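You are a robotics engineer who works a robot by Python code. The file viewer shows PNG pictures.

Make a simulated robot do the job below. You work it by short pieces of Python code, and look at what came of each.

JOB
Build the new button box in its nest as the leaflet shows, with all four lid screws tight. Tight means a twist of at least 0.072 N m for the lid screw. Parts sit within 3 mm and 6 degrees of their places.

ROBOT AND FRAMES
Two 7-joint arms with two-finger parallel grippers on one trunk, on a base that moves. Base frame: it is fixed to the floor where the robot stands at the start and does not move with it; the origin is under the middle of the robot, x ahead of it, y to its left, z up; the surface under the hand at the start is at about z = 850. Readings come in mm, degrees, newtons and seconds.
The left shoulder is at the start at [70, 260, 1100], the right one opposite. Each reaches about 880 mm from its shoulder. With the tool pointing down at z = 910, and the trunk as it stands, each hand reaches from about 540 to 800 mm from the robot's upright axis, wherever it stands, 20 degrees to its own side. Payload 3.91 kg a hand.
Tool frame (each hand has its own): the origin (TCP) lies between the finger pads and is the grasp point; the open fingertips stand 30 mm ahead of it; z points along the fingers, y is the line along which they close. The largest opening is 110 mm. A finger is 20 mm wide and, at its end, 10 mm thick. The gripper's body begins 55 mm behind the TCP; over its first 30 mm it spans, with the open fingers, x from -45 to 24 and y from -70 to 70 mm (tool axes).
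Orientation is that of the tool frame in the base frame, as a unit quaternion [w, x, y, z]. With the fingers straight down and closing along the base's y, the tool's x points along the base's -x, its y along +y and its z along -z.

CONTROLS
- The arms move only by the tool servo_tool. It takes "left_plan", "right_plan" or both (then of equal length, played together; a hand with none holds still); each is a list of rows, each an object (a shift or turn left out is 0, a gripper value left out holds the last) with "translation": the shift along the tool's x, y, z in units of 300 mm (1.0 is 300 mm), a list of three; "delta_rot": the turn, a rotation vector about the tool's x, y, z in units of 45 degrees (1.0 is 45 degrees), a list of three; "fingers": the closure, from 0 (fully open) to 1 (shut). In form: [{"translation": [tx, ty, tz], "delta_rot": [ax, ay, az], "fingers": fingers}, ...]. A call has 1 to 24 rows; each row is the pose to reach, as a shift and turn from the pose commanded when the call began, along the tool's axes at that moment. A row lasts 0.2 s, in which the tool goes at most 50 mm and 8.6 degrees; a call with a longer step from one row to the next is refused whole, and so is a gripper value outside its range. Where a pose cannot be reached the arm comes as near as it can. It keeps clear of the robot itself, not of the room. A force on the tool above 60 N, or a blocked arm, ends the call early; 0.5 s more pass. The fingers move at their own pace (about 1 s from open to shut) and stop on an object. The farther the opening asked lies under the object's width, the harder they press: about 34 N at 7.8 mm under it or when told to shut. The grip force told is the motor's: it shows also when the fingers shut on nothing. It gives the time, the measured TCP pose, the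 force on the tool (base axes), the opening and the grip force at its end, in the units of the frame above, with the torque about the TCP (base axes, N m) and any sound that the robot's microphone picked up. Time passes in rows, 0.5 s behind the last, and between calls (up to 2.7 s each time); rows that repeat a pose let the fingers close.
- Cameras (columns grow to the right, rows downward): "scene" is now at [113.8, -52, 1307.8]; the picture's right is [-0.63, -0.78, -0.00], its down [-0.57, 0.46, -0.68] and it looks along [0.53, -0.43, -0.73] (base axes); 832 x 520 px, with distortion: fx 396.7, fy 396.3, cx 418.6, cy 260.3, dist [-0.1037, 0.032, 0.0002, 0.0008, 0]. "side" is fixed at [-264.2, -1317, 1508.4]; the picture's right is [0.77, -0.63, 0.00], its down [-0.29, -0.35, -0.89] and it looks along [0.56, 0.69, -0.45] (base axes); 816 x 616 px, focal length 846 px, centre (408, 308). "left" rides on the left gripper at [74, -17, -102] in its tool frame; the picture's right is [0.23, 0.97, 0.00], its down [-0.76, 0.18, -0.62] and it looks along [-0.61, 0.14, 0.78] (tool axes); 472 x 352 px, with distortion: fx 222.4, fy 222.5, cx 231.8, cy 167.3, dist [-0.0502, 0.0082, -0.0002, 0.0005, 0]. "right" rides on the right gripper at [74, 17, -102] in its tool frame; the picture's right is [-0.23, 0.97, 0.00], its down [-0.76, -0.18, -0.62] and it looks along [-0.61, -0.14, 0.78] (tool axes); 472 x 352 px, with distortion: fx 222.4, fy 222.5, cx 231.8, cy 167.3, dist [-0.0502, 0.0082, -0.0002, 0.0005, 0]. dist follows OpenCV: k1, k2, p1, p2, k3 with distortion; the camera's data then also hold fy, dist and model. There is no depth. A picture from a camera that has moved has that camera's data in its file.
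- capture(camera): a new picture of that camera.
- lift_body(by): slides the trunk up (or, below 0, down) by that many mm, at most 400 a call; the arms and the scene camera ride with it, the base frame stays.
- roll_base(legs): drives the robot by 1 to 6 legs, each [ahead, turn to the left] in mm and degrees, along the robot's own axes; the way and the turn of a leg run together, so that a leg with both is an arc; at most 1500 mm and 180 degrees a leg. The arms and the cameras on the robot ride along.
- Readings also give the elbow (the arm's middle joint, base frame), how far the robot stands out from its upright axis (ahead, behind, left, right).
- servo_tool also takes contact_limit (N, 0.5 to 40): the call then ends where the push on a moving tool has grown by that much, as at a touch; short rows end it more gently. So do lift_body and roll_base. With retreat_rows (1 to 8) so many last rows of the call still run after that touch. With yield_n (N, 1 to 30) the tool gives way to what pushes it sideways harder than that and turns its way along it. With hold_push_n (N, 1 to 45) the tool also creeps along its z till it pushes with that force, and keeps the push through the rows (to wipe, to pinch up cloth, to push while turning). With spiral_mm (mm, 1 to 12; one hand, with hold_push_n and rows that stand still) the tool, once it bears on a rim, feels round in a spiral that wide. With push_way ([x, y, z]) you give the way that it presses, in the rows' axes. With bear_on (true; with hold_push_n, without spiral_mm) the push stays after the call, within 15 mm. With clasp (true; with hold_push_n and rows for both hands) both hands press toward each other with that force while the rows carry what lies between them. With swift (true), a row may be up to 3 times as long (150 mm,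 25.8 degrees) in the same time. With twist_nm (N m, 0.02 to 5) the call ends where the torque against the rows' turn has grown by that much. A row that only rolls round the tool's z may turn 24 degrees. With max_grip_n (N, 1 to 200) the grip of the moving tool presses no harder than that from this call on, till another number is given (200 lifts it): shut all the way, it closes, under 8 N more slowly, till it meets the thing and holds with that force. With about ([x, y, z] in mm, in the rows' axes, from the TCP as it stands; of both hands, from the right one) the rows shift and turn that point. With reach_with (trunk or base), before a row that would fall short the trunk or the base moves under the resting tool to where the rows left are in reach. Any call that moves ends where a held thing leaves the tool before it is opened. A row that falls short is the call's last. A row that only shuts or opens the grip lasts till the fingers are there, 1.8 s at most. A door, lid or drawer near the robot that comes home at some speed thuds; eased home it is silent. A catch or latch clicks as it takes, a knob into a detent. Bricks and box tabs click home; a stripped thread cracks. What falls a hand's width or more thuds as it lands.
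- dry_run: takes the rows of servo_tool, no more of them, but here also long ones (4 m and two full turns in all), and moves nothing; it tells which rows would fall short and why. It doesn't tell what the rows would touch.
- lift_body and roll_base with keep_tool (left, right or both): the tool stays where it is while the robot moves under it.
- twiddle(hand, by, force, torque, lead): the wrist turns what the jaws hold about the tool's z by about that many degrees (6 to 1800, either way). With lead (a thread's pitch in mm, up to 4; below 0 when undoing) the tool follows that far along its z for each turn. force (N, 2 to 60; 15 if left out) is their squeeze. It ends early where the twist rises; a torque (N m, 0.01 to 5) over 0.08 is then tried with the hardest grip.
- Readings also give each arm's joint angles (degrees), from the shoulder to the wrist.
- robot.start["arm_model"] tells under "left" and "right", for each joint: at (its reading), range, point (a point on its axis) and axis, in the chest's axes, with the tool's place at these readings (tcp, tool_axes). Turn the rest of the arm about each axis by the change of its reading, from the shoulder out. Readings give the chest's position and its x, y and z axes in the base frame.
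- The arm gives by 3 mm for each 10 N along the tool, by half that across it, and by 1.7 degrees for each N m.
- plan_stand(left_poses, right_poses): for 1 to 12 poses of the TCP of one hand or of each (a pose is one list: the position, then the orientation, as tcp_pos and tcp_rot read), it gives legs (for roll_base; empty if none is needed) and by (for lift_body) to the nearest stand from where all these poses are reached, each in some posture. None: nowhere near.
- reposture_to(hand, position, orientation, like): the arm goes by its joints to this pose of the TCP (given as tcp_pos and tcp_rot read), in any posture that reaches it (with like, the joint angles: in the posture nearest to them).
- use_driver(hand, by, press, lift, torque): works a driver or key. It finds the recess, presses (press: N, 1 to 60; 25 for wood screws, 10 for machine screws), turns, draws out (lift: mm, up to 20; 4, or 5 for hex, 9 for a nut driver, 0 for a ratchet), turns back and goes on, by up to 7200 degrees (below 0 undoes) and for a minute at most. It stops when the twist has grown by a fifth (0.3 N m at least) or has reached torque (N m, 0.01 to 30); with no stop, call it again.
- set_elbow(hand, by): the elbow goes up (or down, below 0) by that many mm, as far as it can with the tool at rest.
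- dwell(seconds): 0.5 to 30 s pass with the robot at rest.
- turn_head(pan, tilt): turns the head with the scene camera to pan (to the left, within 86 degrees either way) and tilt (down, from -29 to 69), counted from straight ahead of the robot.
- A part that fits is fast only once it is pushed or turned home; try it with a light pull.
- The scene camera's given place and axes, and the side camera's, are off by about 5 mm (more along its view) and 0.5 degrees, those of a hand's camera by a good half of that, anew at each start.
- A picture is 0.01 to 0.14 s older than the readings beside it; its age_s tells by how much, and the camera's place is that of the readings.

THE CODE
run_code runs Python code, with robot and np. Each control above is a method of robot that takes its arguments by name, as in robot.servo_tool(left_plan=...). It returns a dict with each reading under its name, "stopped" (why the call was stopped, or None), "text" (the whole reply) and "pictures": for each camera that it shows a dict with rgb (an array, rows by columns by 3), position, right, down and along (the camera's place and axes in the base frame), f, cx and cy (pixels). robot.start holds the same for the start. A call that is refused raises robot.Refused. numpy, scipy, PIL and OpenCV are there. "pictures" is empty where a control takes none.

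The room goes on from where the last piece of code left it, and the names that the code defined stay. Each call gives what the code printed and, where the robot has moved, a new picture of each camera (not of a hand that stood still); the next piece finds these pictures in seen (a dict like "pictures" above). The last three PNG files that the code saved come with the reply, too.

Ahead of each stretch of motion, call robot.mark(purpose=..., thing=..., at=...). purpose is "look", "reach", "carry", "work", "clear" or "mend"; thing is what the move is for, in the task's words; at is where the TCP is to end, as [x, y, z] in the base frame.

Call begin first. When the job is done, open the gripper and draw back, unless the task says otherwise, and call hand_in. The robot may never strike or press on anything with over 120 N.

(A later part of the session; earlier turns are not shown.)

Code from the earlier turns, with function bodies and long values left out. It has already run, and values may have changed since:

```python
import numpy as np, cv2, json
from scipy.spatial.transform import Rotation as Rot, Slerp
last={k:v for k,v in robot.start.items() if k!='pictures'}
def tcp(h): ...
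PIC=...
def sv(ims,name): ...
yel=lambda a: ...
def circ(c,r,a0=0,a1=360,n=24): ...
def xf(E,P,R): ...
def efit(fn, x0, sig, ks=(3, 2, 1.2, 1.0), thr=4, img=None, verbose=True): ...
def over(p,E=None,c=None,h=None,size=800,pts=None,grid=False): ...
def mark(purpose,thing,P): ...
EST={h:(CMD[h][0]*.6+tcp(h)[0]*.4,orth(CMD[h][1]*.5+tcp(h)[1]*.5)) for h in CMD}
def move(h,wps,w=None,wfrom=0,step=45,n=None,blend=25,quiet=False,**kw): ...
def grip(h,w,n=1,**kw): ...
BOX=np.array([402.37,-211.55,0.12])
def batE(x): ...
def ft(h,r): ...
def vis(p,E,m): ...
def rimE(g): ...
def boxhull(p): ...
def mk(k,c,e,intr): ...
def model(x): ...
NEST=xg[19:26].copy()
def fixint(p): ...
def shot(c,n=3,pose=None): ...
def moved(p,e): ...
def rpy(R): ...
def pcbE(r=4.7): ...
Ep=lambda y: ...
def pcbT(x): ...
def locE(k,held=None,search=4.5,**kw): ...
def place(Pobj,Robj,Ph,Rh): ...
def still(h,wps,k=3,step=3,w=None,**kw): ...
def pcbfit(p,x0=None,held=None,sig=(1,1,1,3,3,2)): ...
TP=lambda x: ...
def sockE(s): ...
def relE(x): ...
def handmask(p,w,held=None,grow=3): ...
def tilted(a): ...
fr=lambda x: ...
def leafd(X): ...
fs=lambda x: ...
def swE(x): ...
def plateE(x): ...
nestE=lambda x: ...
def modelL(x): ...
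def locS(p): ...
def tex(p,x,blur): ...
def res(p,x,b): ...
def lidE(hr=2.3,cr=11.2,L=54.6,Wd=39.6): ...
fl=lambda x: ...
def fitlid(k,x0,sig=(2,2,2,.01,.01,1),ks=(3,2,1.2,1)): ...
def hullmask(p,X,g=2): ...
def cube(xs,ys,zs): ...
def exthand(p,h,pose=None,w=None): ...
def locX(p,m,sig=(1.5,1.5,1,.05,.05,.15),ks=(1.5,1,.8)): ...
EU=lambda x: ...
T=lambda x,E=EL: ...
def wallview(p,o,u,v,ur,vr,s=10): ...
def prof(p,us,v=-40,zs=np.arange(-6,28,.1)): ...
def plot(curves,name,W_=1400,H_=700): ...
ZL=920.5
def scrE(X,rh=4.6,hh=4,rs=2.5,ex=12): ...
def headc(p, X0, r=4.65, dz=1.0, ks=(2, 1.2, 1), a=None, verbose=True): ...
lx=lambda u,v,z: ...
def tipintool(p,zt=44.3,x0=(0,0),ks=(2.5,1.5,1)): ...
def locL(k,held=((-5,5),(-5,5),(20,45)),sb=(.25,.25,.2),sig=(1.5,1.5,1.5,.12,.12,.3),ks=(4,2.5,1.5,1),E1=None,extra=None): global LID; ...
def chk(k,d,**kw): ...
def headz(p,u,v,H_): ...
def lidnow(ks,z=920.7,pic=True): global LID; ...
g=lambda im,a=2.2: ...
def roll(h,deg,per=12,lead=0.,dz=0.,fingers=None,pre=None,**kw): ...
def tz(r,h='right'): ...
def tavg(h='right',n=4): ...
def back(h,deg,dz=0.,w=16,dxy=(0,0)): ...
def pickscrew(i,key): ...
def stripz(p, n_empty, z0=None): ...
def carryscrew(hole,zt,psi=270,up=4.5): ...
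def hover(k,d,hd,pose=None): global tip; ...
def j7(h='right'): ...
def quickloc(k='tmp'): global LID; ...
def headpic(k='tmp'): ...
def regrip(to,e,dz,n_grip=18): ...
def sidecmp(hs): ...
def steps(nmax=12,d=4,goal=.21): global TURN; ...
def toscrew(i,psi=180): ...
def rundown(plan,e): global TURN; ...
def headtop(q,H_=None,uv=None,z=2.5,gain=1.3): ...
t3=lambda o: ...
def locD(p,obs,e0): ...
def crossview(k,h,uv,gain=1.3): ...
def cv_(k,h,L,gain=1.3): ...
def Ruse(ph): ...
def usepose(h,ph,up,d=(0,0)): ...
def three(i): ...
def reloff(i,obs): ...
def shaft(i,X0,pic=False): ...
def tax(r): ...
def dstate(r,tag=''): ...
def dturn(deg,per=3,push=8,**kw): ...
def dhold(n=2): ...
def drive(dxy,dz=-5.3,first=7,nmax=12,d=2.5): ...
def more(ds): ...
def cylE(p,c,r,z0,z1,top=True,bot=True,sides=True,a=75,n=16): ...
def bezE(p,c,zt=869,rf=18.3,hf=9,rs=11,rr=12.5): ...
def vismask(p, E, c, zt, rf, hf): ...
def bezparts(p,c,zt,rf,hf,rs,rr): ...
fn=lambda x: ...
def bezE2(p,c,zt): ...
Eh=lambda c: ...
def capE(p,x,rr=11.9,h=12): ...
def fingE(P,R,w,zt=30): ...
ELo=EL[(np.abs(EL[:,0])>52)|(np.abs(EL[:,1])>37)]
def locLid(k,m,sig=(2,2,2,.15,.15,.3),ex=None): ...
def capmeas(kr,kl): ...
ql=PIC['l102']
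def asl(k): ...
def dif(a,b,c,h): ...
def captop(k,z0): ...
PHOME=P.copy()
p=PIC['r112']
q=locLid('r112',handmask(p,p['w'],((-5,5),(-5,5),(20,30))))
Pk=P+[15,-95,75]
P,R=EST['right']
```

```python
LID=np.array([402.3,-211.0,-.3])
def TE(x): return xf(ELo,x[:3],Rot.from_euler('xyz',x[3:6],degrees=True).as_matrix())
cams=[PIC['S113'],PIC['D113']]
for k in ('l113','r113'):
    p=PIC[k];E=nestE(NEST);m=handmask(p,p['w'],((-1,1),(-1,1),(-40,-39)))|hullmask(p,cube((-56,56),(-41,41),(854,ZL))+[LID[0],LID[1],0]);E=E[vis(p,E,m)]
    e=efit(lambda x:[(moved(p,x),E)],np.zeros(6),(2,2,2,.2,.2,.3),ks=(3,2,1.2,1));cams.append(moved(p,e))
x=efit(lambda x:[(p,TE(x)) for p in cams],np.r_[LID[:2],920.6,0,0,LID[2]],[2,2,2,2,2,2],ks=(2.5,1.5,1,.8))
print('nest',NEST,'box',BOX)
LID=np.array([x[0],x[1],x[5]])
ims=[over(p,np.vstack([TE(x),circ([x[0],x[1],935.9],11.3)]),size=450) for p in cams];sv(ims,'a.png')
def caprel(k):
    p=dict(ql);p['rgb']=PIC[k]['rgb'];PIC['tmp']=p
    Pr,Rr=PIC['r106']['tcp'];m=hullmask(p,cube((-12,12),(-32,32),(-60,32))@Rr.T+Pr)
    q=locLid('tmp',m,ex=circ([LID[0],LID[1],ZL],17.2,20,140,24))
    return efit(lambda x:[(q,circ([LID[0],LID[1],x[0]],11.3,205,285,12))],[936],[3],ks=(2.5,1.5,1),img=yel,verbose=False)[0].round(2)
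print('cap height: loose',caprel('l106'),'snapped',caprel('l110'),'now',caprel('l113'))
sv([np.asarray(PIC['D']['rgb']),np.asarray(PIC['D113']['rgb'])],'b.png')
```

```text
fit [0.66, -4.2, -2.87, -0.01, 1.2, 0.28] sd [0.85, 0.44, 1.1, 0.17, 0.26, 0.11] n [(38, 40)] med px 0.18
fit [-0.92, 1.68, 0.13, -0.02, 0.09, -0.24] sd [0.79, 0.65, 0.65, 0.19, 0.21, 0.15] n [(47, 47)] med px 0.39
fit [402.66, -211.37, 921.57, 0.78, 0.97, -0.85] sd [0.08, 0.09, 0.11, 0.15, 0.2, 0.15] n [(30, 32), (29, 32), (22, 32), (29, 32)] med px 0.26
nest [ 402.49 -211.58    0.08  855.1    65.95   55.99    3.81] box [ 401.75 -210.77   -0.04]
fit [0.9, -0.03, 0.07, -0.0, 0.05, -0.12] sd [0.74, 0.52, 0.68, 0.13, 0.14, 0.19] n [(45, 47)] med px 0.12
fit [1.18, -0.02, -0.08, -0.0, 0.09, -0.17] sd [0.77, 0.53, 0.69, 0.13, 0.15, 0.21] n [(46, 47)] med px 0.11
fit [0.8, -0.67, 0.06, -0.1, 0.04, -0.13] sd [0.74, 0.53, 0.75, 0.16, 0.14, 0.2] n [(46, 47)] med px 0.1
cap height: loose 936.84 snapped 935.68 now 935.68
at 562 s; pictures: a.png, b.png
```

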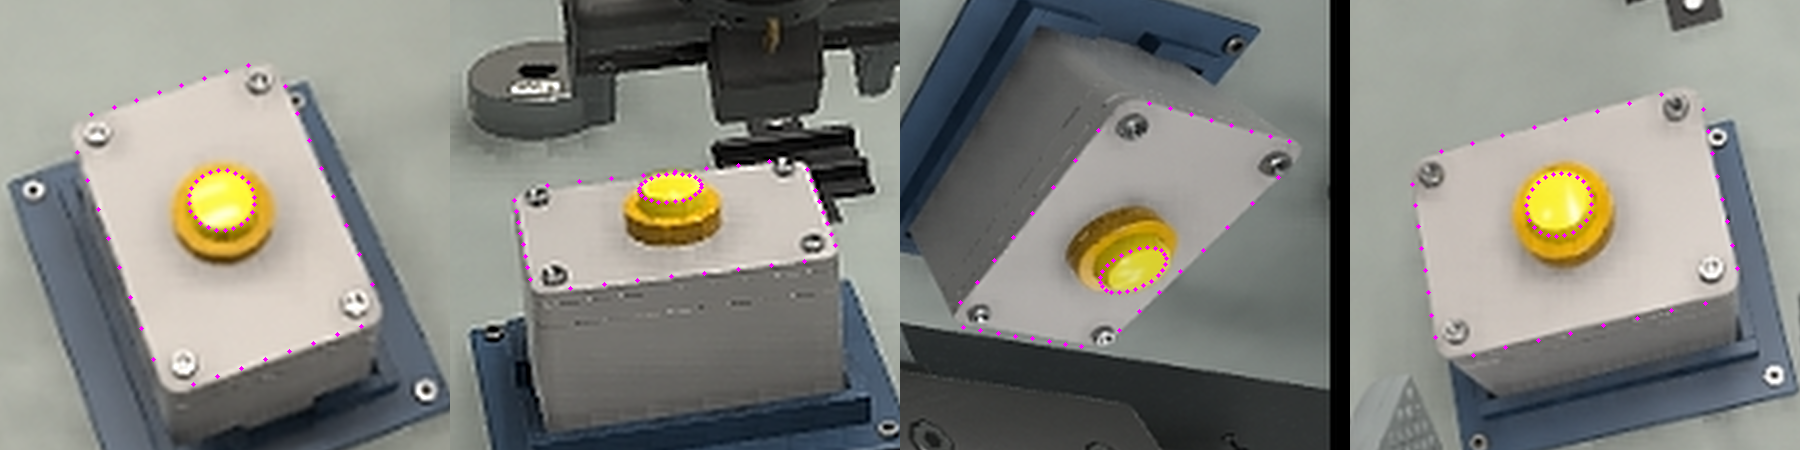

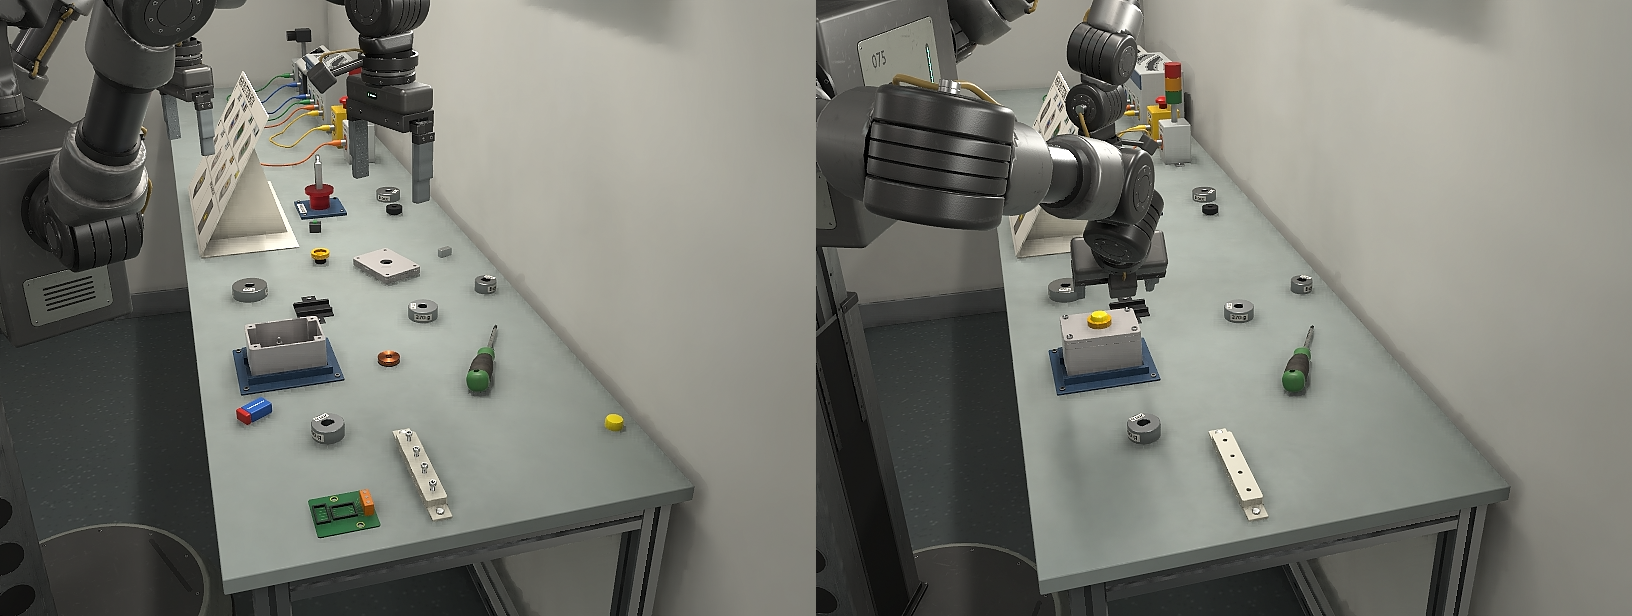

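```python
x=efit(lambda x:[(p,TE(x)) for p in cams[:2]],np.r_[LID[:2],920.6,0,0,LID[2]],[2,2,2,2,2,2],ks=(1.5,1,.8))
x=efit(lambda x:[(p,TE(x)) for p in (PIC['S97'],PIC['D98'])],np.r_[LID[:2],920.6,0,0,LID[2]],[2,2,2,2,2,2],ks=(1.5,1,.8))
print(tcp('left')[0],last['left_gripper_width'],tcp('right')[0],last['right_gripper_width'])
```

```text
fit [402.48, -211.35, 920.77, 0.39, 0.07, -0.82] sd [0.13, 0.12, 0.15, 0.21, 0.26, 0.22] n [(31, 32), (31, 32)] med px 0.18
fit [403.04, -211.16, 920.75, 0.35, 0.22, -0.48] sd [0.15, 0.13, 0.14, 0.19, 0.26, 0.23] n [(31, 32), (32, 32)] med px 0.2
[ 446.04   -8.45 1005.4 ] 48.4 [ 415.7  -319.05 1039.4 ] 79.9
at 562 s; pictures: none, as the robot has not moved
```

Request:
hand_in()

```text
Handed in.
```

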